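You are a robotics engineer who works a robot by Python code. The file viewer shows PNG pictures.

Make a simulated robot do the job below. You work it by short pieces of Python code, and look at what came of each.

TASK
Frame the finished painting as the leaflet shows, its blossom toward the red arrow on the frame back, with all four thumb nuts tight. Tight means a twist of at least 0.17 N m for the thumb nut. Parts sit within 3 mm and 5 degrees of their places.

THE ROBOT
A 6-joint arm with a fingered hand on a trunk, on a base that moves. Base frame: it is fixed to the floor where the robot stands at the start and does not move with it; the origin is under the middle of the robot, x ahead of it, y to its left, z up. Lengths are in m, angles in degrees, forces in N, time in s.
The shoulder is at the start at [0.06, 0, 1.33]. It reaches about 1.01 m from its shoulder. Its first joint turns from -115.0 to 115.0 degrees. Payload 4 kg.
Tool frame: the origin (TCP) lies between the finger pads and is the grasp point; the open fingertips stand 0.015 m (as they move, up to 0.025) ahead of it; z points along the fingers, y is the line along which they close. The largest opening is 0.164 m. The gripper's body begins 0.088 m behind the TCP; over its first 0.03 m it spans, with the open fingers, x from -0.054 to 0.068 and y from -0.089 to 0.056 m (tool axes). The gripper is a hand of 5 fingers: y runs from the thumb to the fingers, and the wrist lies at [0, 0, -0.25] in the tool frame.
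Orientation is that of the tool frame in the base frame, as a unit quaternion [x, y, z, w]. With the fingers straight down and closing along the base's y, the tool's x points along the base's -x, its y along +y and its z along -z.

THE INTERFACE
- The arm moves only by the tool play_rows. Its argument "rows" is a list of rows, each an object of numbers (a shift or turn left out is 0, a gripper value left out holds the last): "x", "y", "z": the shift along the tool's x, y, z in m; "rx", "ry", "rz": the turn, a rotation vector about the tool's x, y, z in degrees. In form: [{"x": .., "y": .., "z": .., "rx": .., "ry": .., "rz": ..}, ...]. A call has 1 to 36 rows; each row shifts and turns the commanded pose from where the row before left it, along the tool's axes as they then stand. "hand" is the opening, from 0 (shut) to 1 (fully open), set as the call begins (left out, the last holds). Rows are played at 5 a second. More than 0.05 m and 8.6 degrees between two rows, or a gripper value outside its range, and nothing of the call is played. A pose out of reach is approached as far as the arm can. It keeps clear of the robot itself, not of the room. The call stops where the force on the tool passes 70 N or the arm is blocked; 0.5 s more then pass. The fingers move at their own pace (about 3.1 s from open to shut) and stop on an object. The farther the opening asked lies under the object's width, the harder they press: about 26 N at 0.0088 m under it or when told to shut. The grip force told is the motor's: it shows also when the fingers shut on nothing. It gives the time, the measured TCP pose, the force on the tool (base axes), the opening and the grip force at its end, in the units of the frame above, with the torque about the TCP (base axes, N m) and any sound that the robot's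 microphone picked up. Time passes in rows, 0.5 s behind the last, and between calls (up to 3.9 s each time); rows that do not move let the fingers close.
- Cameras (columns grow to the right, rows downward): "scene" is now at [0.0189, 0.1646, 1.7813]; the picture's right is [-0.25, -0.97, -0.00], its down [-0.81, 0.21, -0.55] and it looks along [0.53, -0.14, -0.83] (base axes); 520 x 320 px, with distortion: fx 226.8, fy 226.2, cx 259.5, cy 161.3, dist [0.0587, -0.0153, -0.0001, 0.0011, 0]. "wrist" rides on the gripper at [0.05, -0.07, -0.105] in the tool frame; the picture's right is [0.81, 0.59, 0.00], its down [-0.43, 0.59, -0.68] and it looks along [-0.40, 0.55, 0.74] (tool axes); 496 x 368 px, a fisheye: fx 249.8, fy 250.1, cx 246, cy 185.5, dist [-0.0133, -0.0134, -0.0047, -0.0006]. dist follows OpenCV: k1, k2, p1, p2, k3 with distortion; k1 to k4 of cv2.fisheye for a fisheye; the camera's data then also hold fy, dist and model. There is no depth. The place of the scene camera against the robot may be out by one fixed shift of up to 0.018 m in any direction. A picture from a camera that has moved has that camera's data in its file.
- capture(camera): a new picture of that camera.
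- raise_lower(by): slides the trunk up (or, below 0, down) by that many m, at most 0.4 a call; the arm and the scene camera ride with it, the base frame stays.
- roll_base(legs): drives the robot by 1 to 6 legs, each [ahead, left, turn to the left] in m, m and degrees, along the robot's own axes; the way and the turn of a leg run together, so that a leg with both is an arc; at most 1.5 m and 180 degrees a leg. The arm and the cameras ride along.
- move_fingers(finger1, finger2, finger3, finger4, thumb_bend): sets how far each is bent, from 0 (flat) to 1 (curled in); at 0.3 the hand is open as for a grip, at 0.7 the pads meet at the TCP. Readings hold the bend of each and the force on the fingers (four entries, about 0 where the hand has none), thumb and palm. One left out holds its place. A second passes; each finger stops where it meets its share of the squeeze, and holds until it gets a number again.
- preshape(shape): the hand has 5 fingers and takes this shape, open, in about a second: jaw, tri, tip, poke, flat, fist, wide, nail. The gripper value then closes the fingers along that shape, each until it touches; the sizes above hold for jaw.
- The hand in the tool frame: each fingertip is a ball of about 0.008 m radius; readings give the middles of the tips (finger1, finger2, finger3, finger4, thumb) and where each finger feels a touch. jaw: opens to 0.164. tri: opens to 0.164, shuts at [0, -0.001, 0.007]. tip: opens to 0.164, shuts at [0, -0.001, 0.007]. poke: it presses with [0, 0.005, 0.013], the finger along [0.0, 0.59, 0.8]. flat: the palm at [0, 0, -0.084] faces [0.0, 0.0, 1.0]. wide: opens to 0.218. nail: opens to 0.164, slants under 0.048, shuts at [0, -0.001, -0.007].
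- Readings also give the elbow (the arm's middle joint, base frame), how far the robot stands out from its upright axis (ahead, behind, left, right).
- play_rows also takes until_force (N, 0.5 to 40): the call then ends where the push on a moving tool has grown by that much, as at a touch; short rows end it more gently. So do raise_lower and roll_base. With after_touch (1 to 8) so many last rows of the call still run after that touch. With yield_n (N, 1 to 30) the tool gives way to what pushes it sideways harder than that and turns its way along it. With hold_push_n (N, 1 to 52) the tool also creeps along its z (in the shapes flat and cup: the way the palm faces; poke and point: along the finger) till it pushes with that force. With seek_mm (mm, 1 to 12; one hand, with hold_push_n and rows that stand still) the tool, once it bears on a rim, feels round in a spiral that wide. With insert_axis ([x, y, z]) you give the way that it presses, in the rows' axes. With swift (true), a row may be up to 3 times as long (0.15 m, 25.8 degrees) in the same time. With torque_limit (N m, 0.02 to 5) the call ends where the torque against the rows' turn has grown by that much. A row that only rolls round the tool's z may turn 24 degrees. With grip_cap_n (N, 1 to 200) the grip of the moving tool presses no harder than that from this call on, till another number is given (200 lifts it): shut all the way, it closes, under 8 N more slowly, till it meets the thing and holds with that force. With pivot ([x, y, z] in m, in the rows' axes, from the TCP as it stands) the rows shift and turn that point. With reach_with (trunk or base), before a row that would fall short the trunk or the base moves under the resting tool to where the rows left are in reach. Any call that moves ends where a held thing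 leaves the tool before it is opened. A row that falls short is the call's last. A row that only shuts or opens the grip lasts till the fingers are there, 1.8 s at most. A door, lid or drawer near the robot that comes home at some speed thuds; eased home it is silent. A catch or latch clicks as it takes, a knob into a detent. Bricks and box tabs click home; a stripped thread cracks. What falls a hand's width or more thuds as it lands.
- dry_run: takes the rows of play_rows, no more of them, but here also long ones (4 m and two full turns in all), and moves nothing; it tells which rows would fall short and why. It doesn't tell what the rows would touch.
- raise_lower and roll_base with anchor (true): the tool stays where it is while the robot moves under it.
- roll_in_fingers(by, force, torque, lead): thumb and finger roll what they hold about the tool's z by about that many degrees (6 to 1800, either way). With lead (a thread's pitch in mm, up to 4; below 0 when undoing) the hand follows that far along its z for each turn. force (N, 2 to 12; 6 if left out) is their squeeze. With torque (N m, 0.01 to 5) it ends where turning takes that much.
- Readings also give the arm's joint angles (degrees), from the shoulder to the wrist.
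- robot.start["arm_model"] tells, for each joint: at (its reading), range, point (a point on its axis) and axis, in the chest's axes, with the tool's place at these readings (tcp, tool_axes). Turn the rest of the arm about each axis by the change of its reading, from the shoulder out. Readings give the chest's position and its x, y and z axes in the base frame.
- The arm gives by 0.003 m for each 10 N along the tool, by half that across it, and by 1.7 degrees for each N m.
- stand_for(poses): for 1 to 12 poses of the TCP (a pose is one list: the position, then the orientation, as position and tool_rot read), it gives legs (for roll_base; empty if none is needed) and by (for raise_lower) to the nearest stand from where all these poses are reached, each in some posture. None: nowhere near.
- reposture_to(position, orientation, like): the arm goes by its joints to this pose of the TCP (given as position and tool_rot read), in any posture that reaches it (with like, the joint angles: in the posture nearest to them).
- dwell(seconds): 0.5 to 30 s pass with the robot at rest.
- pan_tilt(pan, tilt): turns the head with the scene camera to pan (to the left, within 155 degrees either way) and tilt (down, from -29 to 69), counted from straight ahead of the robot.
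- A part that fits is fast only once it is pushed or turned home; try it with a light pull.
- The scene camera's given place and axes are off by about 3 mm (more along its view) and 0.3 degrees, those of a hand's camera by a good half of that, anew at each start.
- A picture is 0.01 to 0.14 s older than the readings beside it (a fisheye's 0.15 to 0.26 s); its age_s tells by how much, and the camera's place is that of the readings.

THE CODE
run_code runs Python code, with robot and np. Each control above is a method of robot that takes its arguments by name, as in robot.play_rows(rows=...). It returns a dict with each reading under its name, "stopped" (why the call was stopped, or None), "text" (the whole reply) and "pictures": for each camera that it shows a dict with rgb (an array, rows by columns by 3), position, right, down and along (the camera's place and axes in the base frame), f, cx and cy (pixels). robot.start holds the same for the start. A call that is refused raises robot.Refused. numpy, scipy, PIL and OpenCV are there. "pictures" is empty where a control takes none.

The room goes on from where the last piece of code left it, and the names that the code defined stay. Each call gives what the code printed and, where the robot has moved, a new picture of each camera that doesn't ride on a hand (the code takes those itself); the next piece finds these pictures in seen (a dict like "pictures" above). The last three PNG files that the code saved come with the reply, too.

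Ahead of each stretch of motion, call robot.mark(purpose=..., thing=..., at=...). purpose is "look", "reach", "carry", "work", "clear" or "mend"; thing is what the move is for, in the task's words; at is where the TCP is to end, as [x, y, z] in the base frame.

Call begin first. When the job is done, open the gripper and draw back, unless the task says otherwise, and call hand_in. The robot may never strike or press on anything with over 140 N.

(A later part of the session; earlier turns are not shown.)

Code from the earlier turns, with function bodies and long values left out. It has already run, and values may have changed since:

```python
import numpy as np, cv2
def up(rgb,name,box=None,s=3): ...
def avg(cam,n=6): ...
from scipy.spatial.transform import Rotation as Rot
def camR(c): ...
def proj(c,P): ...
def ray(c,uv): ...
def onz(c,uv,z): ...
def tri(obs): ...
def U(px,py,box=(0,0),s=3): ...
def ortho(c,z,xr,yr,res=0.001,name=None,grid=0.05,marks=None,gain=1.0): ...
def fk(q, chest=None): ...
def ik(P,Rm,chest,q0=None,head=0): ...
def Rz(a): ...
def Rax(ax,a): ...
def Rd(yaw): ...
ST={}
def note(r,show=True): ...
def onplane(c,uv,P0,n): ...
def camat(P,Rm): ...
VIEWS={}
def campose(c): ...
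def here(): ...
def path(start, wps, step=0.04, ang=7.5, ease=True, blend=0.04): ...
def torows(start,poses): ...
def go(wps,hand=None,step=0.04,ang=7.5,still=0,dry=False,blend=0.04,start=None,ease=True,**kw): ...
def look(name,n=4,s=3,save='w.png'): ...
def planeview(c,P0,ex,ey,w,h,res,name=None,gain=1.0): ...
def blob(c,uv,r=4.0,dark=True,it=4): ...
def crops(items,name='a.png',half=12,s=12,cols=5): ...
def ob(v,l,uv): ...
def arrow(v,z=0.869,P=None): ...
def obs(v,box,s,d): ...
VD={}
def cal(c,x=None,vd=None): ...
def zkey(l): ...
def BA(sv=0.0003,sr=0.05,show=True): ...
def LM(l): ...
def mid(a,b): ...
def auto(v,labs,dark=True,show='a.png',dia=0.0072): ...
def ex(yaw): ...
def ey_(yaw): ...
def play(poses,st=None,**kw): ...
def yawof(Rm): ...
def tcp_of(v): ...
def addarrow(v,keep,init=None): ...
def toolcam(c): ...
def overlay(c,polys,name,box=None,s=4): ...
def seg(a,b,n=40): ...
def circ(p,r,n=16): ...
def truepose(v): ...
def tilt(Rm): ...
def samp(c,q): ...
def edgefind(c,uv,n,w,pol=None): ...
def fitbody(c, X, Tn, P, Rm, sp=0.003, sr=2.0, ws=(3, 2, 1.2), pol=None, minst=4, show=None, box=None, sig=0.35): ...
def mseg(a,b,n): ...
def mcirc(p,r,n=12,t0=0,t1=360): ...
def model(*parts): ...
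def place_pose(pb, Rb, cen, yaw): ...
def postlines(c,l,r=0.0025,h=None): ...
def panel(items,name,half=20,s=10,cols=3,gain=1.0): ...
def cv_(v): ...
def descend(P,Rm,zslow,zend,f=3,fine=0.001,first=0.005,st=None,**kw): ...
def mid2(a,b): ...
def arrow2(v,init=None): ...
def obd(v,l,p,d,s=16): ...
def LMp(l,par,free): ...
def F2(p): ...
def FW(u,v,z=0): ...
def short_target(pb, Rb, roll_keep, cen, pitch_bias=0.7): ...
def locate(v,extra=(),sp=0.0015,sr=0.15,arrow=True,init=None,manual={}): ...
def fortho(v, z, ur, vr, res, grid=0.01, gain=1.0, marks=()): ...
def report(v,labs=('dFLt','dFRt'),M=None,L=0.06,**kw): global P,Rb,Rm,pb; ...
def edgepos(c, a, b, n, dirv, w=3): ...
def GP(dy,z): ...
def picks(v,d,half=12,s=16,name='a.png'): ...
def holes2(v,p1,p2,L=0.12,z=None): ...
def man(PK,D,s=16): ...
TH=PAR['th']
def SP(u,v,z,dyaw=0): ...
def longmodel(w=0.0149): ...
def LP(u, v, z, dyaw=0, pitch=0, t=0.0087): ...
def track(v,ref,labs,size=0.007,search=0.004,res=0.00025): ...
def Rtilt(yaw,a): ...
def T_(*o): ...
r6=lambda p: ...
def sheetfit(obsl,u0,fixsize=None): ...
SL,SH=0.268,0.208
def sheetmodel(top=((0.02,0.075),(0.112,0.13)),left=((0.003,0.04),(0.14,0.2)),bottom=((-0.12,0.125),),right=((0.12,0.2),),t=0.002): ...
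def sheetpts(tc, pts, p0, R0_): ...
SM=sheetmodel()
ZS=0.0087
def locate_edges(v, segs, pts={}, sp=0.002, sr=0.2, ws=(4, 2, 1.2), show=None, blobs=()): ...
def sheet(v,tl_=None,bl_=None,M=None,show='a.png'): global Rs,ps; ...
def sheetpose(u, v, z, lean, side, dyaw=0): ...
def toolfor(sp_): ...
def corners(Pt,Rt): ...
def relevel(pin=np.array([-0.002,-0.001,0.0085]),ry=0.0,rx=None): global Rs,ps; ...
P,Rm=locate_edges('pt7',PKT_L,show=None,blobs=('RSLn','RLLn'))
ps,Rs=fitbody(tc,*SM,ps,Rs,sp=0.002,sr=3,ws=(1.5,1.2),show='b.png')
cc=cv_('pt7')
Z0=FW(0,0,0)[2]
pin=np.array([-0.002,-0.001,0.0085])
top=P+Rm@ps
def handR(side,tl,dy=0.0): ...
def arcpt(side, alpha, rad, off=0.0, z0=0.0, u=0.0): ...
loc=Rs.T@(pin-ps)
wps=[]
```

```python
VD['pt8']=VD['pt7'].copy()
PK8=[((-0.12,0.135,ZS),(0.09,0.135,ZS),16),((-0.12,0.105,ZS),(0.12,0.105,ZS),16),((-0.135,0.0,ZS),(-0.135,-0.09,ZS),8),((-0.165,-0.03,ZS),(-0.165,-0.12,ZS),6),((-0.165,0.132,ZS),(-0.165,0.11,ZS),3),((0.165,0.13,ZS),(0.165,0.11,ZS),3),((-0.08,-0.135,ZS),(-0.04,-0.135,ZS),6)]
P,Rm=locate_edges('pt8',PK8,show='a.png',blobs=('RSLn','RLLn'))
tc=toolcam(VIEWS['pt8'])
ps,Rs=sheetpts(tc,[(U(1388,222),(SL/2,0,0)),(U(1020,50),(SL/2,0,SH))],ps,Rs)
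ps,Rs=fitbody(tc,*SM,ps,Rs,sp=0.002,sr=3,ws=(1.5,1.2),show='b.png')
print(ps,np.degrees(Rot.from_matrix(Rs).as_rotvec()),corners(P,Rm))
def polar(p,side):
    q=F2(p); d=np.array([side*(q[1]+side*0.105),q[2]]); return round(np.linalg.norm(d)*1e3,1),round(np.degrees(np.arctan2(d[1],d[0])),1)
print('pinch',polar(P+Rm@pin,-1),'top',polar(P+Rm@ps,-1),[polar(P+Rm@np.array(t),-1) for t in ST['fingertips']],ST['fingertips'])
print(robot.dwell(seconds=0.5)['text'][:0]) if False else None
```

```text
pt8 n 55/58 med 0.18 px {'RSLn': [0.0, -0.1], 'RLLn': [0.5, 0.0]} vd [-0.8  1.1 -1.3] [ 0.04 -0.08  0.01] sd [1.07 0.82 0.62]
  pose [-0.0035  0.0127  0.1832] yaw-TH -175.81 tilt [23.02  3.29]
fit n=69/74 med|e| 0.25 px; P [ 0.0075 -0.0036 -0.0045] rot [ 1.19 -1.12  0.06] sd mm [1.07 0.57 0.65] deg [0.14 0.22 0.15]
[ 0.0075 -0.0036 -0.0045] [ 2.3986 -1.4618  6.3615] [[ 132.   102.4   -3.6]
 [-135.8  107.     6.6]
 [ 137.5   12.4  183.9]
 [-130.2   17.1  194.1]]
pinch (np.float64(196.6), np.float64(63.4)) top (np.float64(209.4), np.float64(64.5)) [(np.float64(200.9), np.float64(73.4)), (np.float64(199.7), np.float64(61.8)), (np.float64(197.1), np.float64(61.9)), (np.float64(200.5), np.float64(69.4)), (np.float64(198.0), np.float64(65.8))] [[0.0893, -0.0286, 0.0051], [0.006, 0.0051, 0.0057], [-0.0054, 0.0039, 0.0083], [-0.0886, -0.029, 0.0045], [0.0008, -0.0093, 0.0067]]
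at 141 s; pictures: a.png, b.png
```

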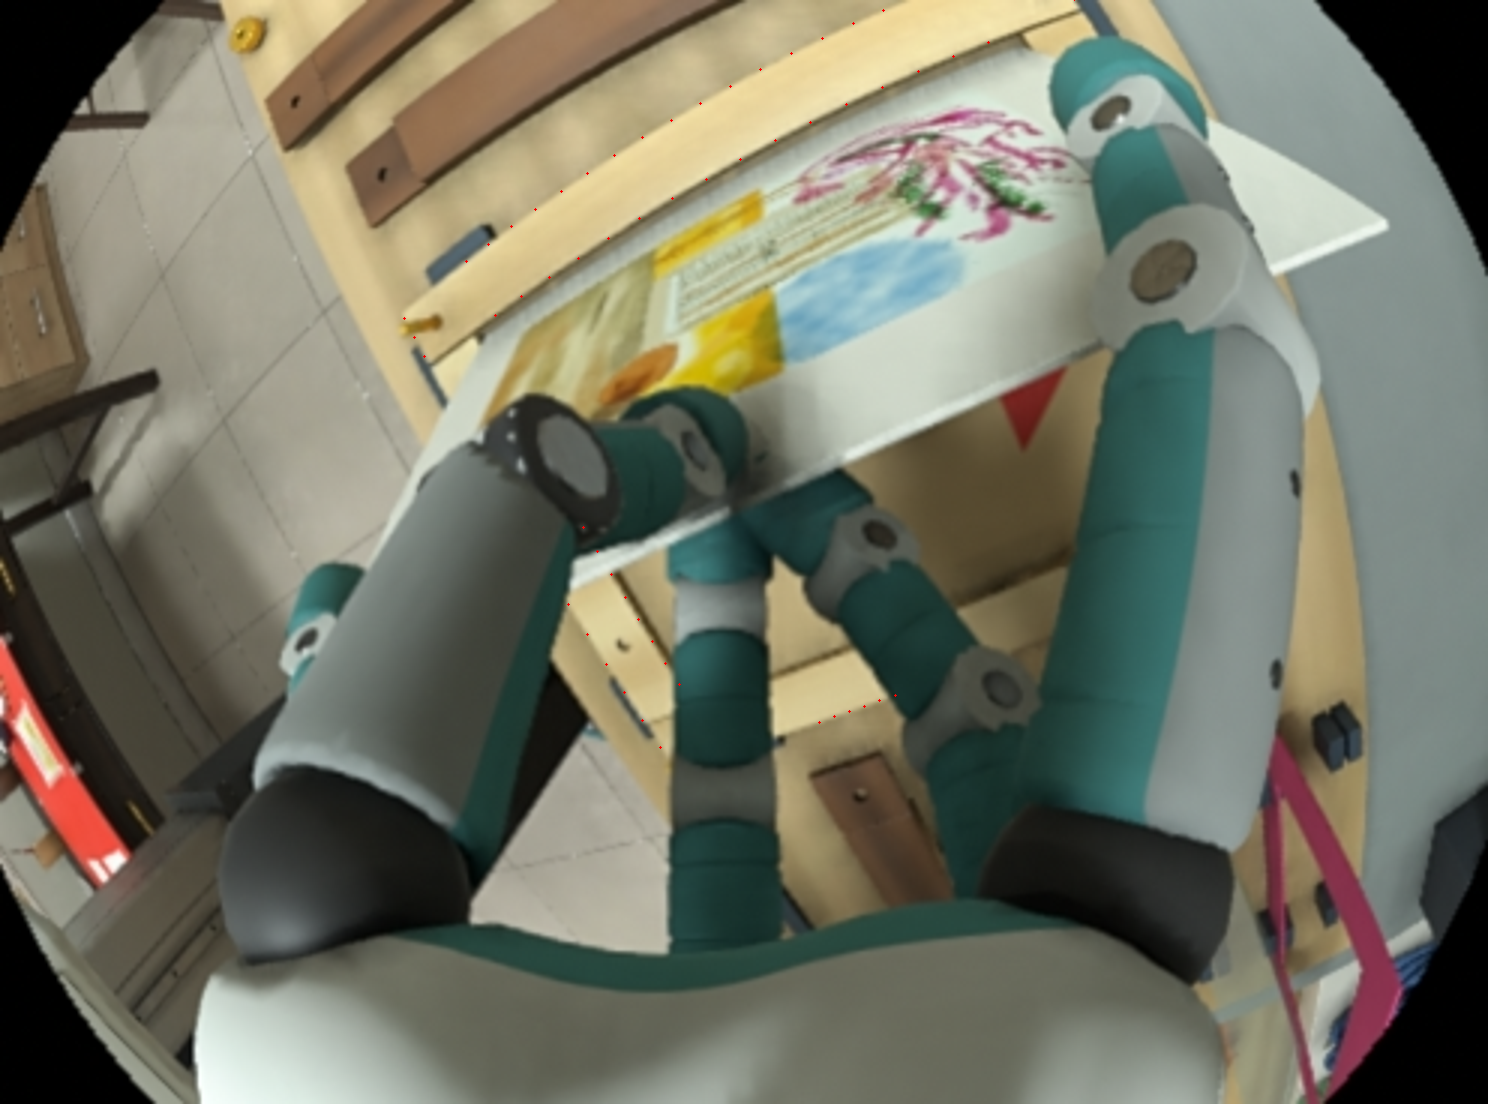

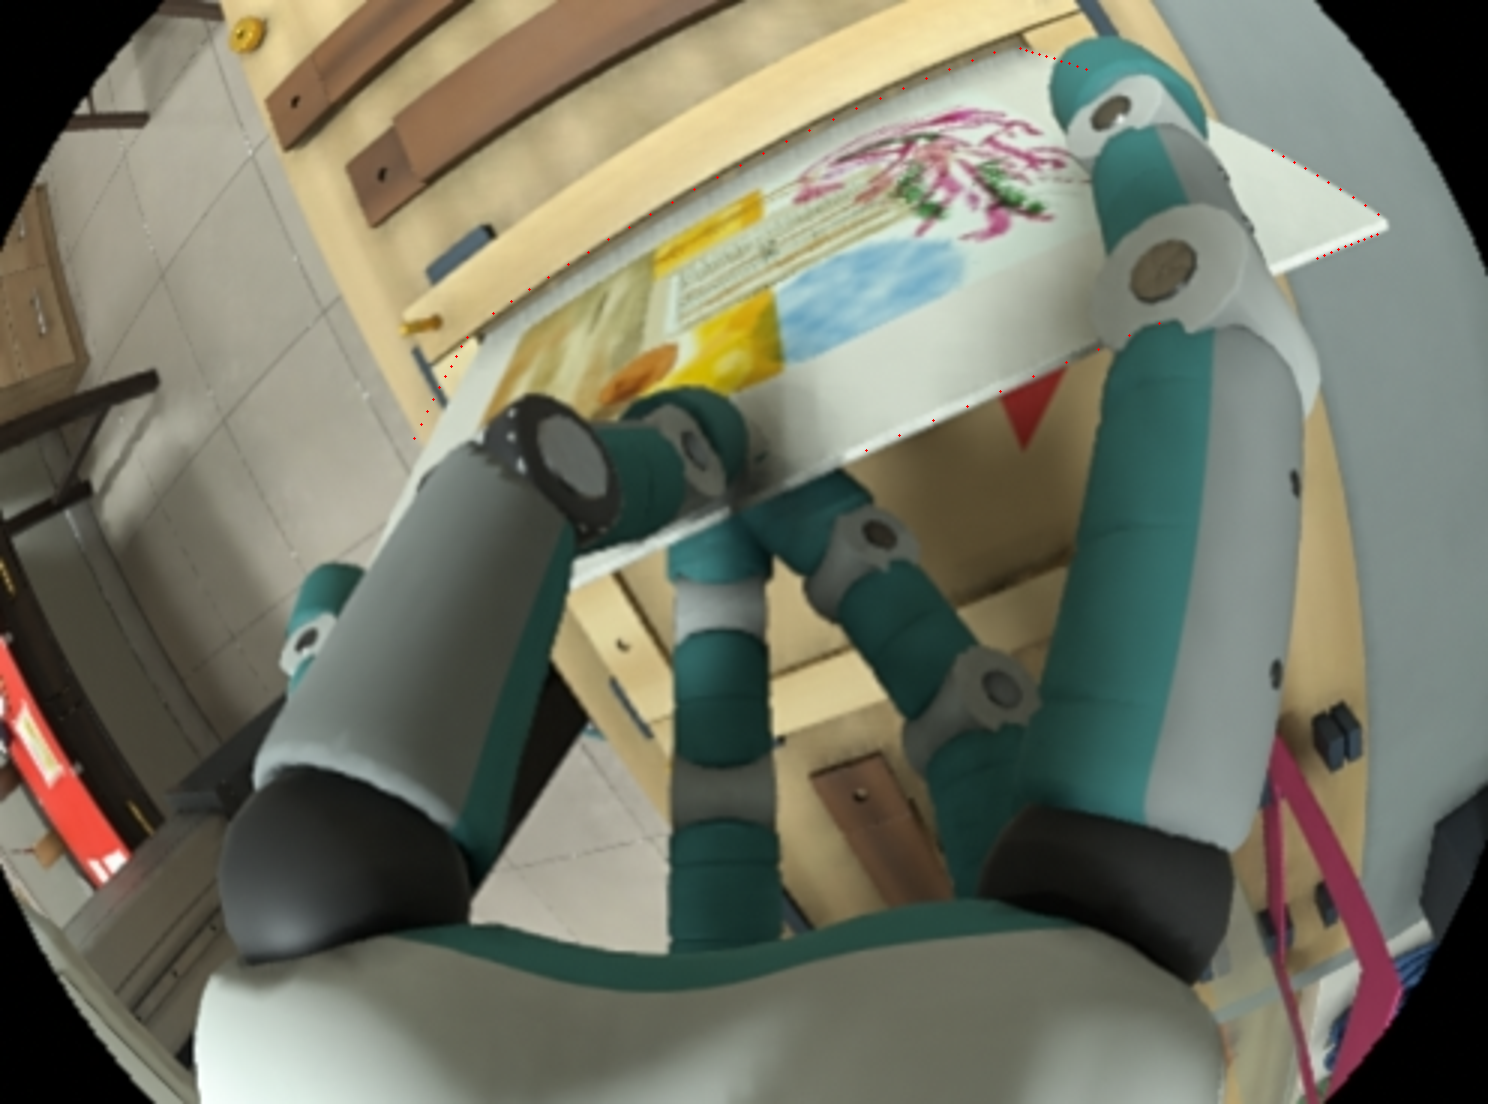

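```python
r=note(robot.move_fingers(thumb_bend=0.05,finger1=0.0,finger4=0.0))
print(r['bend'],r['fingertips'],r['finger forces'])
c=look('pt9')
```

```text
t=142.6 P [0.6099, -0.0498, 1.0645] z [-0.06   0.393 -0.917] y [ 0.209 -0.894 -0.397] F [0.2, -0.2, -0.2] T [0.0, -0.03, -0.03] w 0.0901 g 0.0 stop None
   > mean force: [0.03, -0.12, 0.16]
[0.14, 0.7, 0.67, 0.15, 0.65] [[0.1039, -0.0332, -0.0034], [0.0071, 0.0054, 0.0072], [-0.0069, 0.0038, 0.0098], [-0.103, -0.0333, -0.0042], [0.0004, -0.0352, 0.0137]] [0.0, 0.0, 0.0, 0.0, 0.0, 0.1]
at 143 s; pictures: scene, w.png
```

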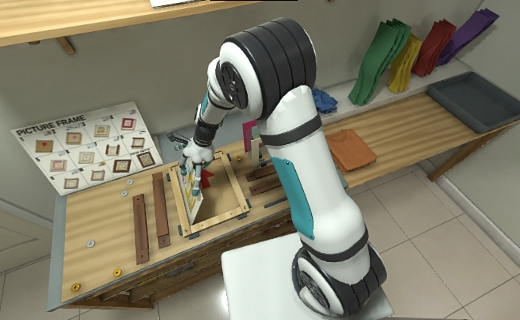

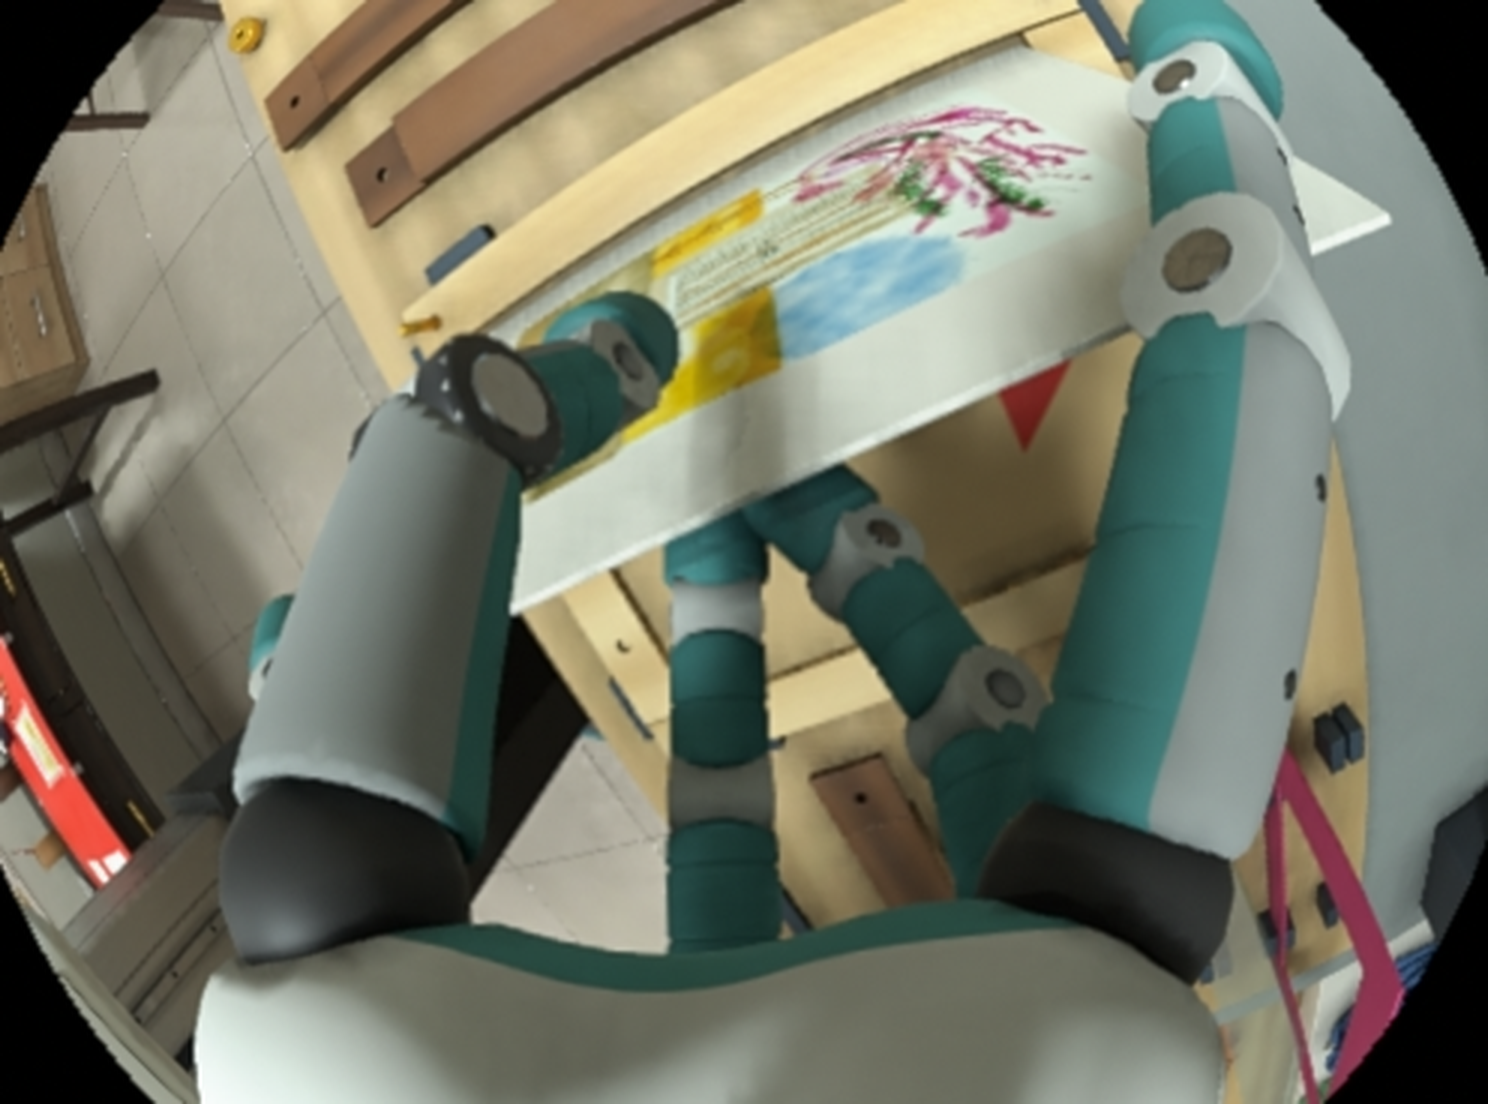

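```python
r=robot.capture(camera='wrist'); print({k:v for k,v in r.items() if k not in('pictures',)})
c=look('pt9')
```

```text
{'stopped': None, 'text': 'taken', 'taken': ''}
at 143 s; pictures: w.png
```

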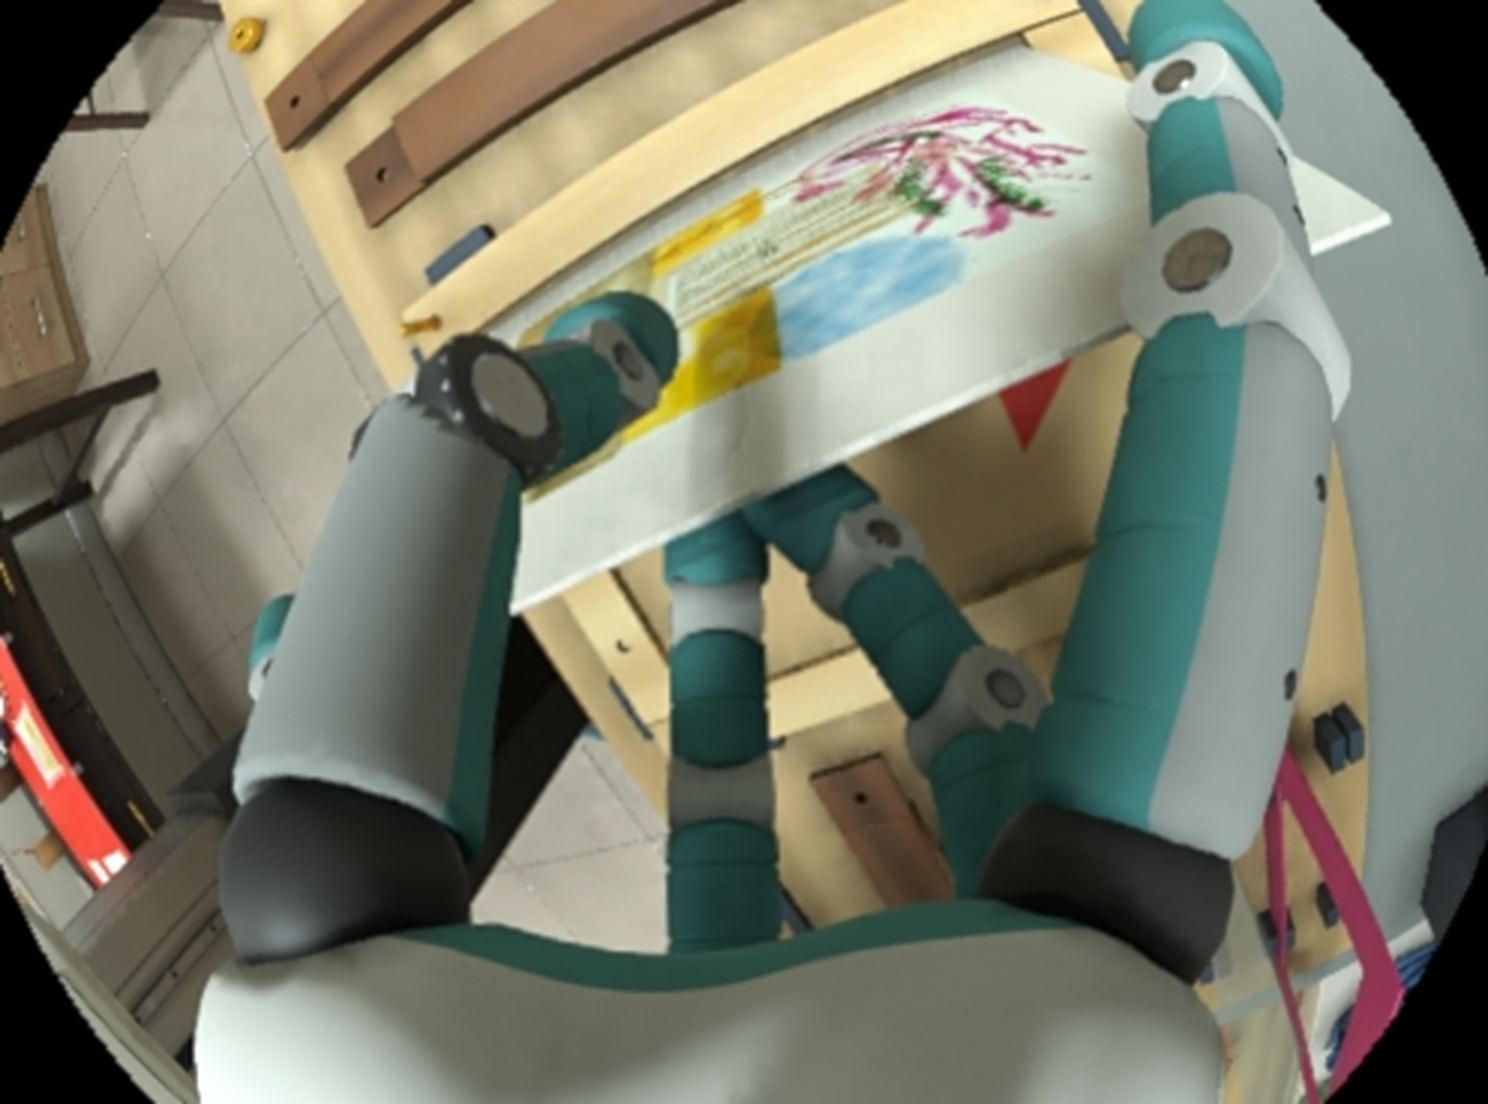

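```python
VD['pt9']=VD['pt8'].copy()
P,Rm=locate_edges('pt9',PK8,blobs=('RSLn','RLLn'))
tipc=np.array([0.0,0.0040,0.0095])
print(polar(P+Rm@tipc,-1))
def hook(side,al,tl,s,z0=0.0,u=-0.002,dy=0.0,L=SH,e0=59.):
    phi=np.radians(e0-tl-al); r_=0.008
    if phi<=0: d,h=s,r_
    else: d,h=s*np.cos(phi)-r_*np.sin(phi),s*np.sin(phi)+r_*np.cos(phi)
    Rt=handR(side,tl,dy); c_=arcpt(side,al,L-d,h+0.002,z0,u)
    return c_-Rt@tipc,Rt
plan=[(60,23,0.0122,3.5),(55,23,0.0122,3),(50,22,0.0122,2),(46,21,0.0122,1.5),(42,20,0.0122,1)]
wps=[hook(-1,al,tl,s,dy=dy) for al,tl,s,dy in plan]
for w in wps: print(F2(w[0]).round(4),polar(w[0]+w[1]@tipc,-1))
r=go(wps,start=(P,Rm),step=0.006,ang=2,still=0,until_force=4,blend=0.003)
print(r['bend'],r['fingertips'])
c=look('pt10')
```

```text
pt9 n 53/58 med 0.18 px {'RSLn': [-0.2, -0.1], 'RLLn': [0.6, 0.1]} vd [-1.6  0.1 -0.9] [0.08 0.01 0.06] sd [1.06 0.83 0.6 ]
  pose [-0.0036  0.0128  0.1823] yaw-TH -175.85 tilt [23.03  3.26]
(np.float64(195.1), np.float64(61.8))
[-0.0022 -0.0016  0.1759] (np.float64(196.9), np.float64(57.2))
[-0.0022 -0.0155  0.1661] (np.float64(197.0), np.float64(52.3))
[-0.0021 -0.0284  0.1552] (np.float64(197.0), np.float64(47.3))
[-0.0021 -0.0379  0.1456] (np.float64(197.0), np.float64(43.4))
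[-0.0021 -0.0467  0.1354] (np.float64(197.0), np.float64(39.4))
t=146.3 P [0.6205, -0.1093, 1.0177] z [-0.049  0.346 -0.937] y [ 0.147 -0.925 -0.349] F [-0.2, -0.8, -0.4] T [0.01, -0.03, -0.03] w 0.1271 g 0.0 stop None
   > joints allow a turn about the tool's z of: [100.0, -230.0]
   cam-TCP [ 0.6205 -0.1105  1.0182] err mm [-0.  -2.5  0.2] deg [ 0.25  0.18 -0.27]
[0.09, 0.7, 0.67, 0.09, 0.09] [[0.1098, -0.036, -0.0101], [0.0071, 0.0054, 0.0072], [-0.0069, 0.0038, 0.0098], [-0.1099, -0.0359, -0.0092], [-0.0001, -0.125, -0.0179]]
at 146 s; pictures: scene, w.png
```

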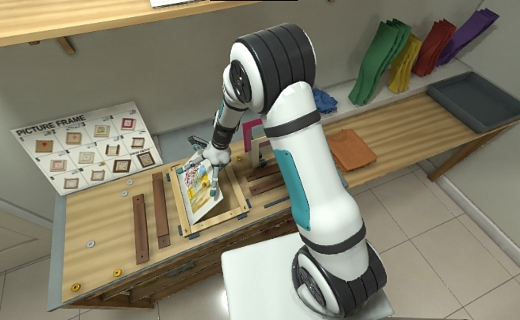

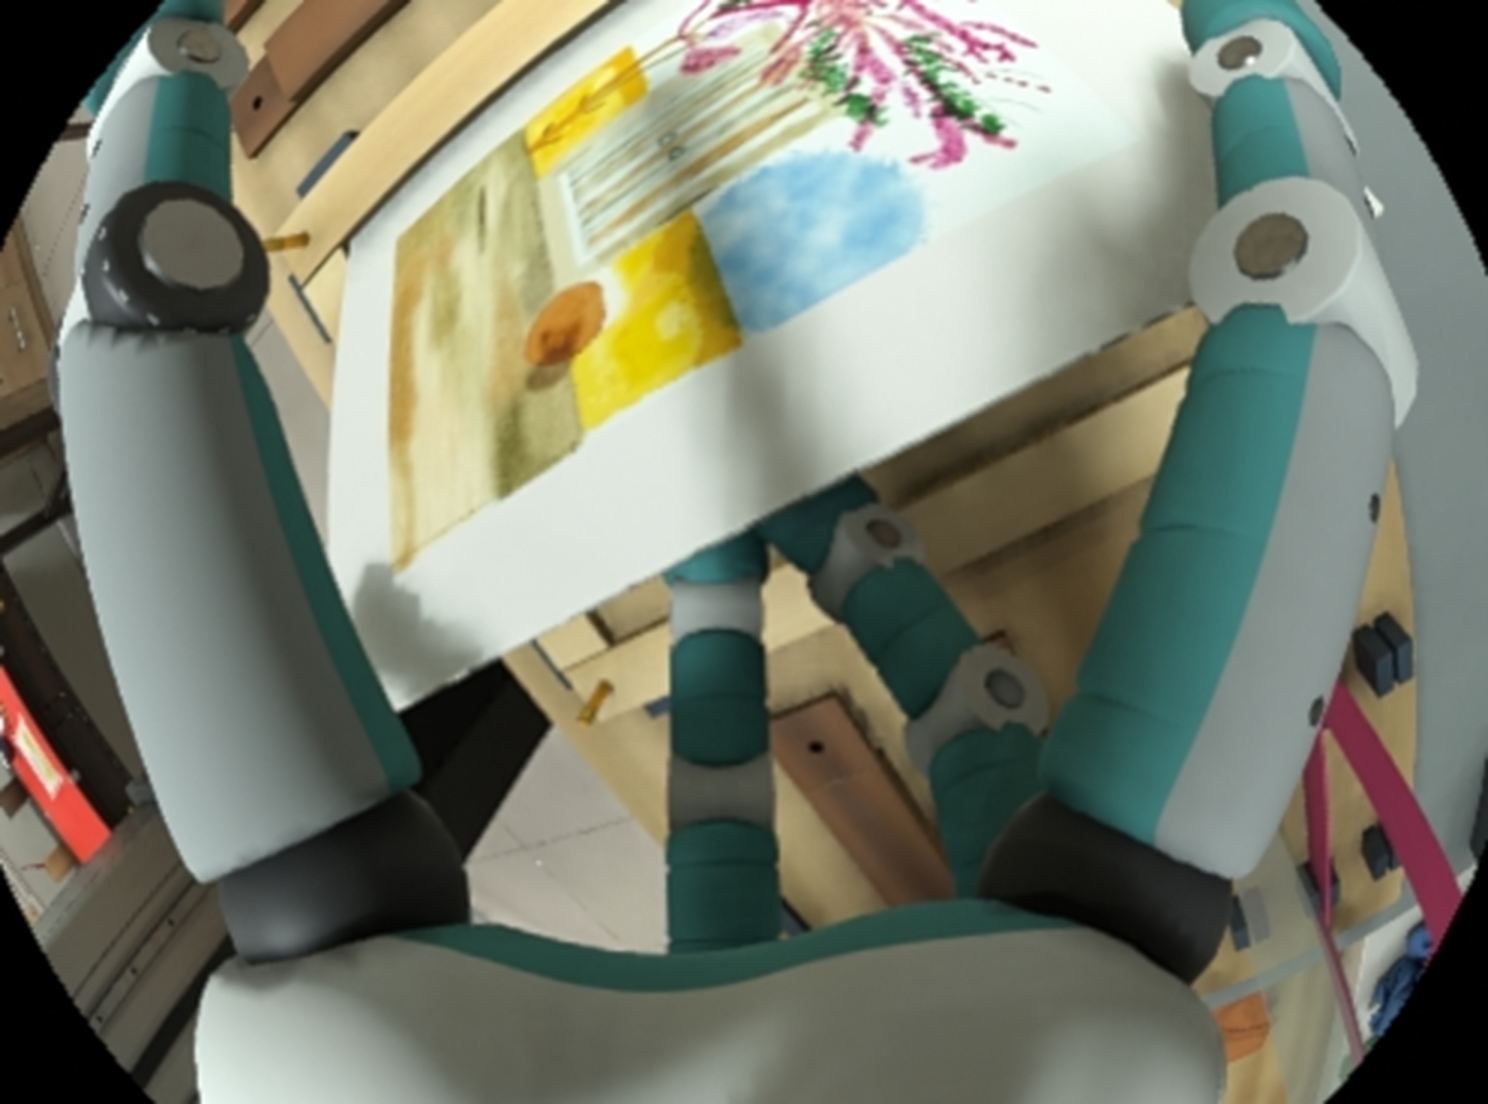

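```python
VD['pt10']=VD['pt9'].copy()
PK10=[((-0.12,0.135,ZS),(0.0,0.135,ZS),12),((-0.12,0.105,ZS),(0.04,0.105,ZS),12),((-0.165,0.13,ZS),(-0.165,0.05,ZS),6),((-0.165,-0.085,ZS),(-0.165,-0.12,ZS),4),((-0.135,-0.08,ZS),(-0.135,-0.1,ZS),3),((0.0,-0.135,ZS),(0.07,-0.135,ZS),8),((0.0,-0.105,ZS),(0.07,-0.105,ZS),8),((-0.07,-0.135,ZS),(-0.05,-0.135,ZS),4)]
P,Rm=locate_edges('pt10',PK10,show='a.png',blobs=('RLLn',))
print(polar(P+Rm@tipc,-1))
```

```text
pt10 n 49/57 med 0.13 px {'RLLn': [0.1, 0.1]} vd [-0.2  3.8  0.3] [-0.03 -0.05  0.5 ] sd [0.98 0.87 0.44]
  pose [-0.0017 -0.0459  0.1358] yaw-TH -178.84 tilt [20.    3.06]
(np.float64(196.6), np.float64(39.7))
at 146 s; pictures: a.png
```

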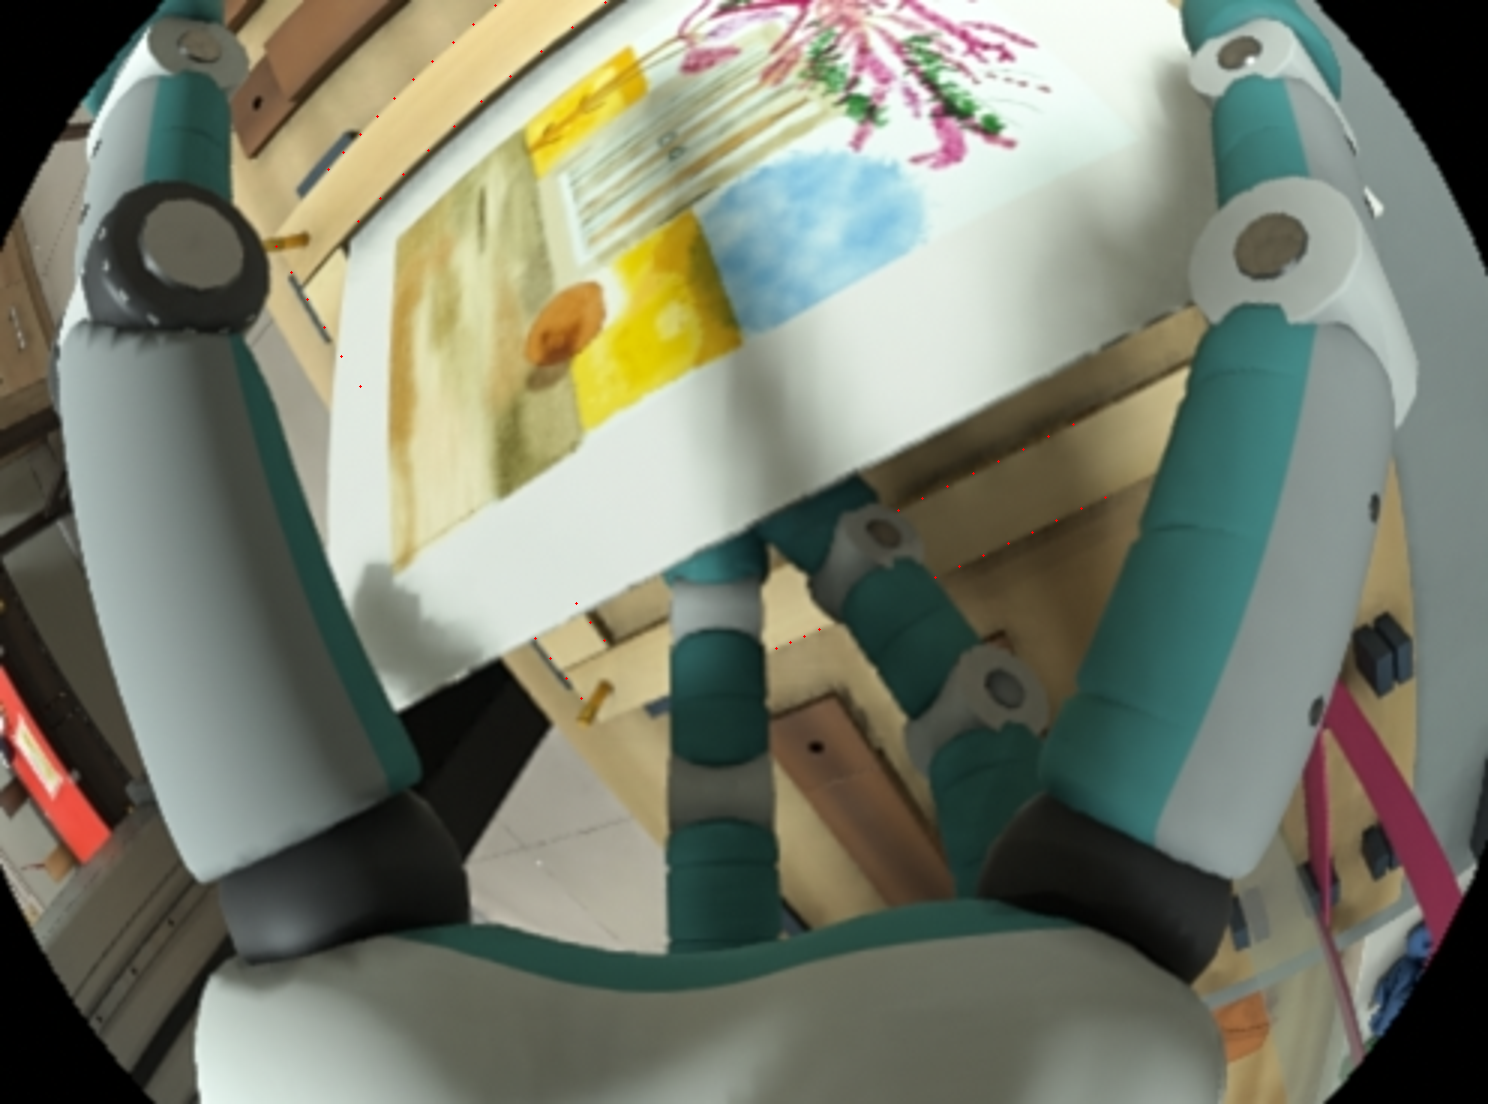

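```python
plan=[(38,19,0.0122),(33,17.5,0.0124),(28,16,0.0125),(23,14,0.0123),(18,12,0.0118),(14,10.5,0.011),(11,9.5,0.010),(9.2,8.5,0.009)]
wps=[hook(-1,al,tl,s) for al,tl,s in plan]
for w in wps: print(F2(w[0]).round(4),F2(w[0]+w[1]@tipc).round(4),polar(w[0]+w[1]@tipc,-1))
r=go(wps,start=(P,Rm),step=0.006,ang=2,still=2,until_force=4,blend=0.003)
print(r['bend'],r['fingertips'],r['finger forces'])
c=look('pt11')
```

```text
[-0.002  -0.0552  0.1244] [-0.002  -0.0559  0.1141] (np.float64(197.3), np.float64(35.3))
[-0.002  -0.0656  0.1093] [-0.002  -0.0665  0.0991] (np.float64(198.1), np.float64(30.0))
[-0.002  -0.0747  0.0935] [-0.002  -0.0759  0.0833] (np.float64(199.2), np.float64(24.7))
[-0.002  -0.0826  0.0771] [-0.002  -0.0842  0.0669] (np.float64(200.7), np.float64(19.5))
[-0.002  -0.0893  0.0603] [-0.002  -0.0912  0.0502] (np.float64(202.6), np.float64(14.3))
[-0.002  -0.0938  0.0469] [-0.002  -0.096   0.0368] (np.float64(204.3), np.float64(10.4))
[-0.002  -0.0968  0.0369] [-0.002  -0.0991  0.0269] (np.float64(205.9), np.float64(7.5))
[-0.002  -0.0985  0.0312] [-0.002  -0.1011  0.0212] (np.float64(207.2), np.float64(5.9))
t=151.8 P [0.6277, -0.1619, 0.9131] z [-0.021  0.148 -0.989] y [ 0.14  -0.979 -0.15 ] F [-0.1, -0.7, 0.2] T [-0.04, 0.01, 0.02] w 0.127 g 0.1 stop None
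   > mean force: [0.14, -0.3, 0.0]
   > joints allow a turn about the tool's z of: [90.0, -250.0]
   cam-TCP [ 0.628  -0.1615  0.9145] err mm [ 0.  -2.2  0.7] deg [ 0.16  0.01 -0.15]
[0.09, 0.7, 0.67, 0.09, 0.1] [[0.1098, -0.036, -0.0101], [0.0071, 0.0054, 0.0072], [-0.0069, 0.0038, 0.0098], [-0.1099, -0.0359, -0.0092], [-0.0001, -0.125, -0.0179]] [0.0, 0.1, 0.0, 0.0, 0.1, 0.0]
at 152 s; pictures: scene, w.png
```

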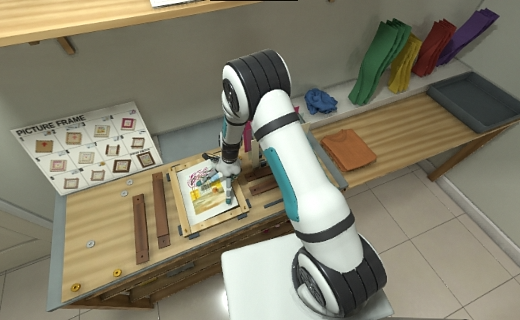

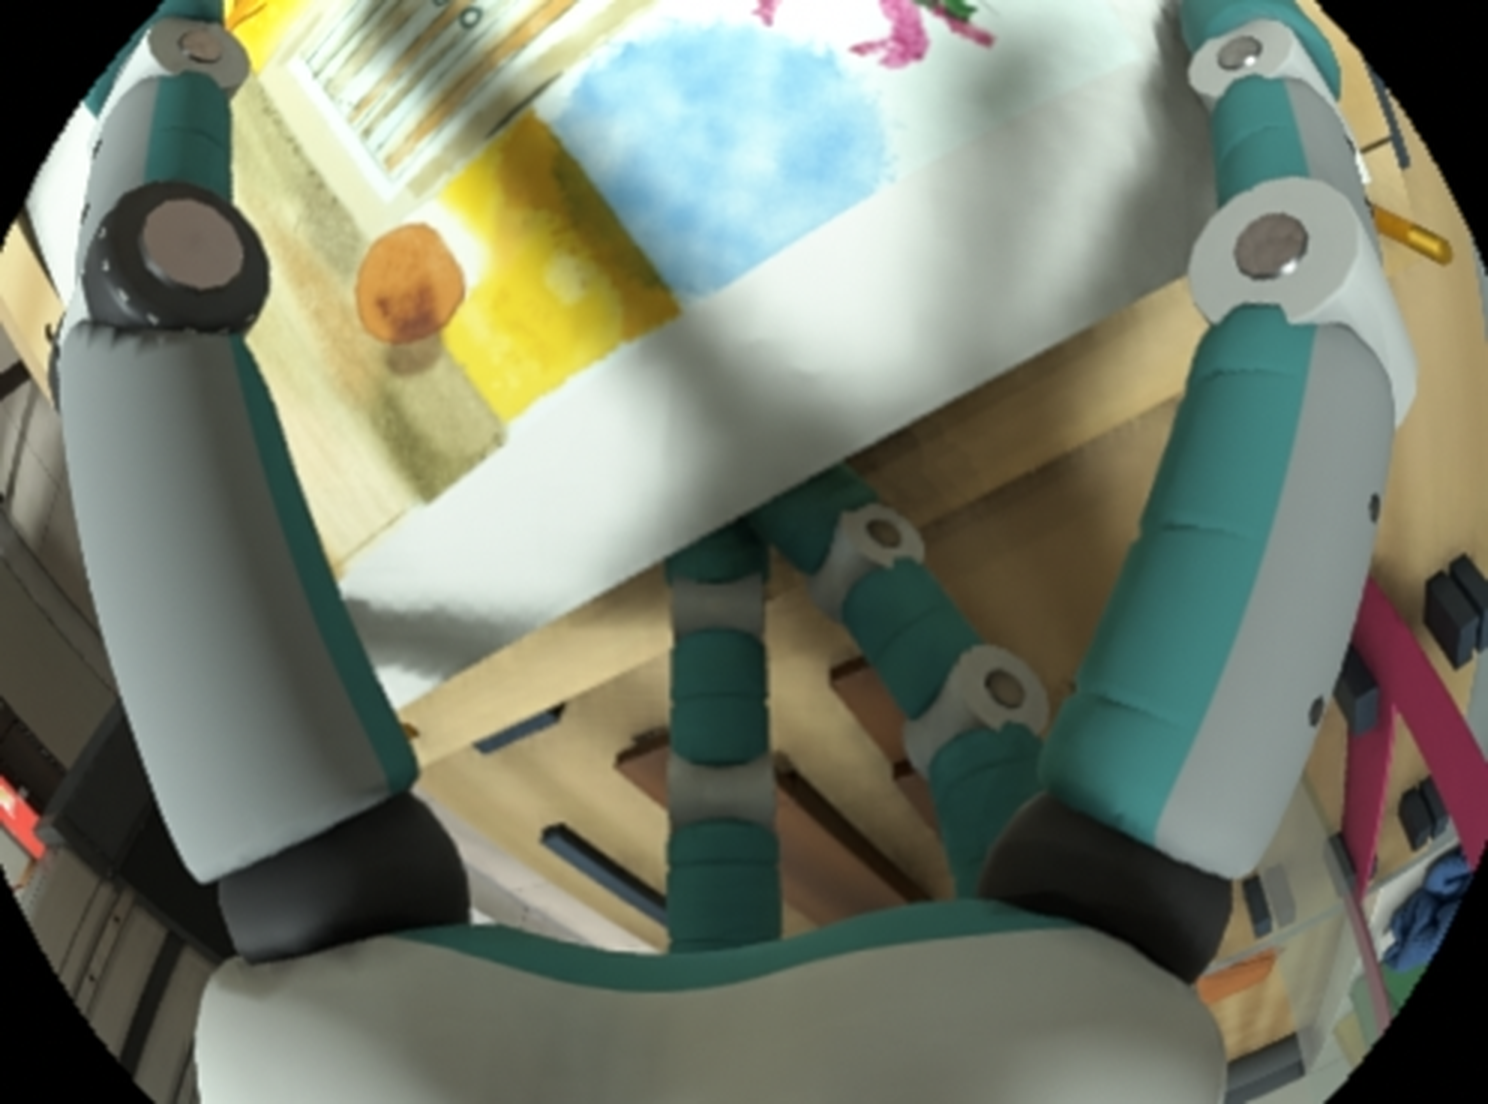

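```python
P,Rm=wps[-1]
Rt=handR(-1,7)
W1=(FW(-0.002,-0.1045,0.0190)-Rt@tipc,Rt); W2=(FW(-0.002,-0.116,0.0190)-Rt@tipc,Rt)
r=go([W1,W2],start=(P,Rm),step=0.003,ang=1,still=2,until_force=4,blend=0.002)
print(r['text'][-300:])
c=look('pt12')
up(avg('scene',3)['rgb'],'s.png',(150,130,280,250),8)
```

```text
t=154.0 P [0.629, -0.1763, 0.9129] z [-0.015  0.125 -0.992] y [ 0.137 -0.983 -0.126] F [0.1, -0.3, 0.3] T [0.01, -0.03, -0.02] w 0.127 g 0.1 stop None
   > mean force: [-0.2, -0.38, 0.21]
   > joints allow a turn about the tool's z of: [90.0, -250.0]
   cam-TCP [ 0.6304 -0.176   0.9123] err mm [ 0.3 -2.2  0.8] deg [ 0.16 -0.11 -0.48]
90.0, -250.0]
trunk travel left (down, up): [-0.858, 0.132]
robot x, y, heading: [0.096, -0.3268, 0.2]
stands out: [0.651, 0.345, 0.313, 0.313]
chest position: [0.0979, -0.3265, 1.3291]
chest axes: [[1.0, 0.0003, -0.0018], [-0.0003, 1.0, -0.0014], [0.0018, 0.0014, 1.0]]
head pan, tilt: [-14.6, 56.6]
at 154 s; pictures: scene, w.png, s.png
```

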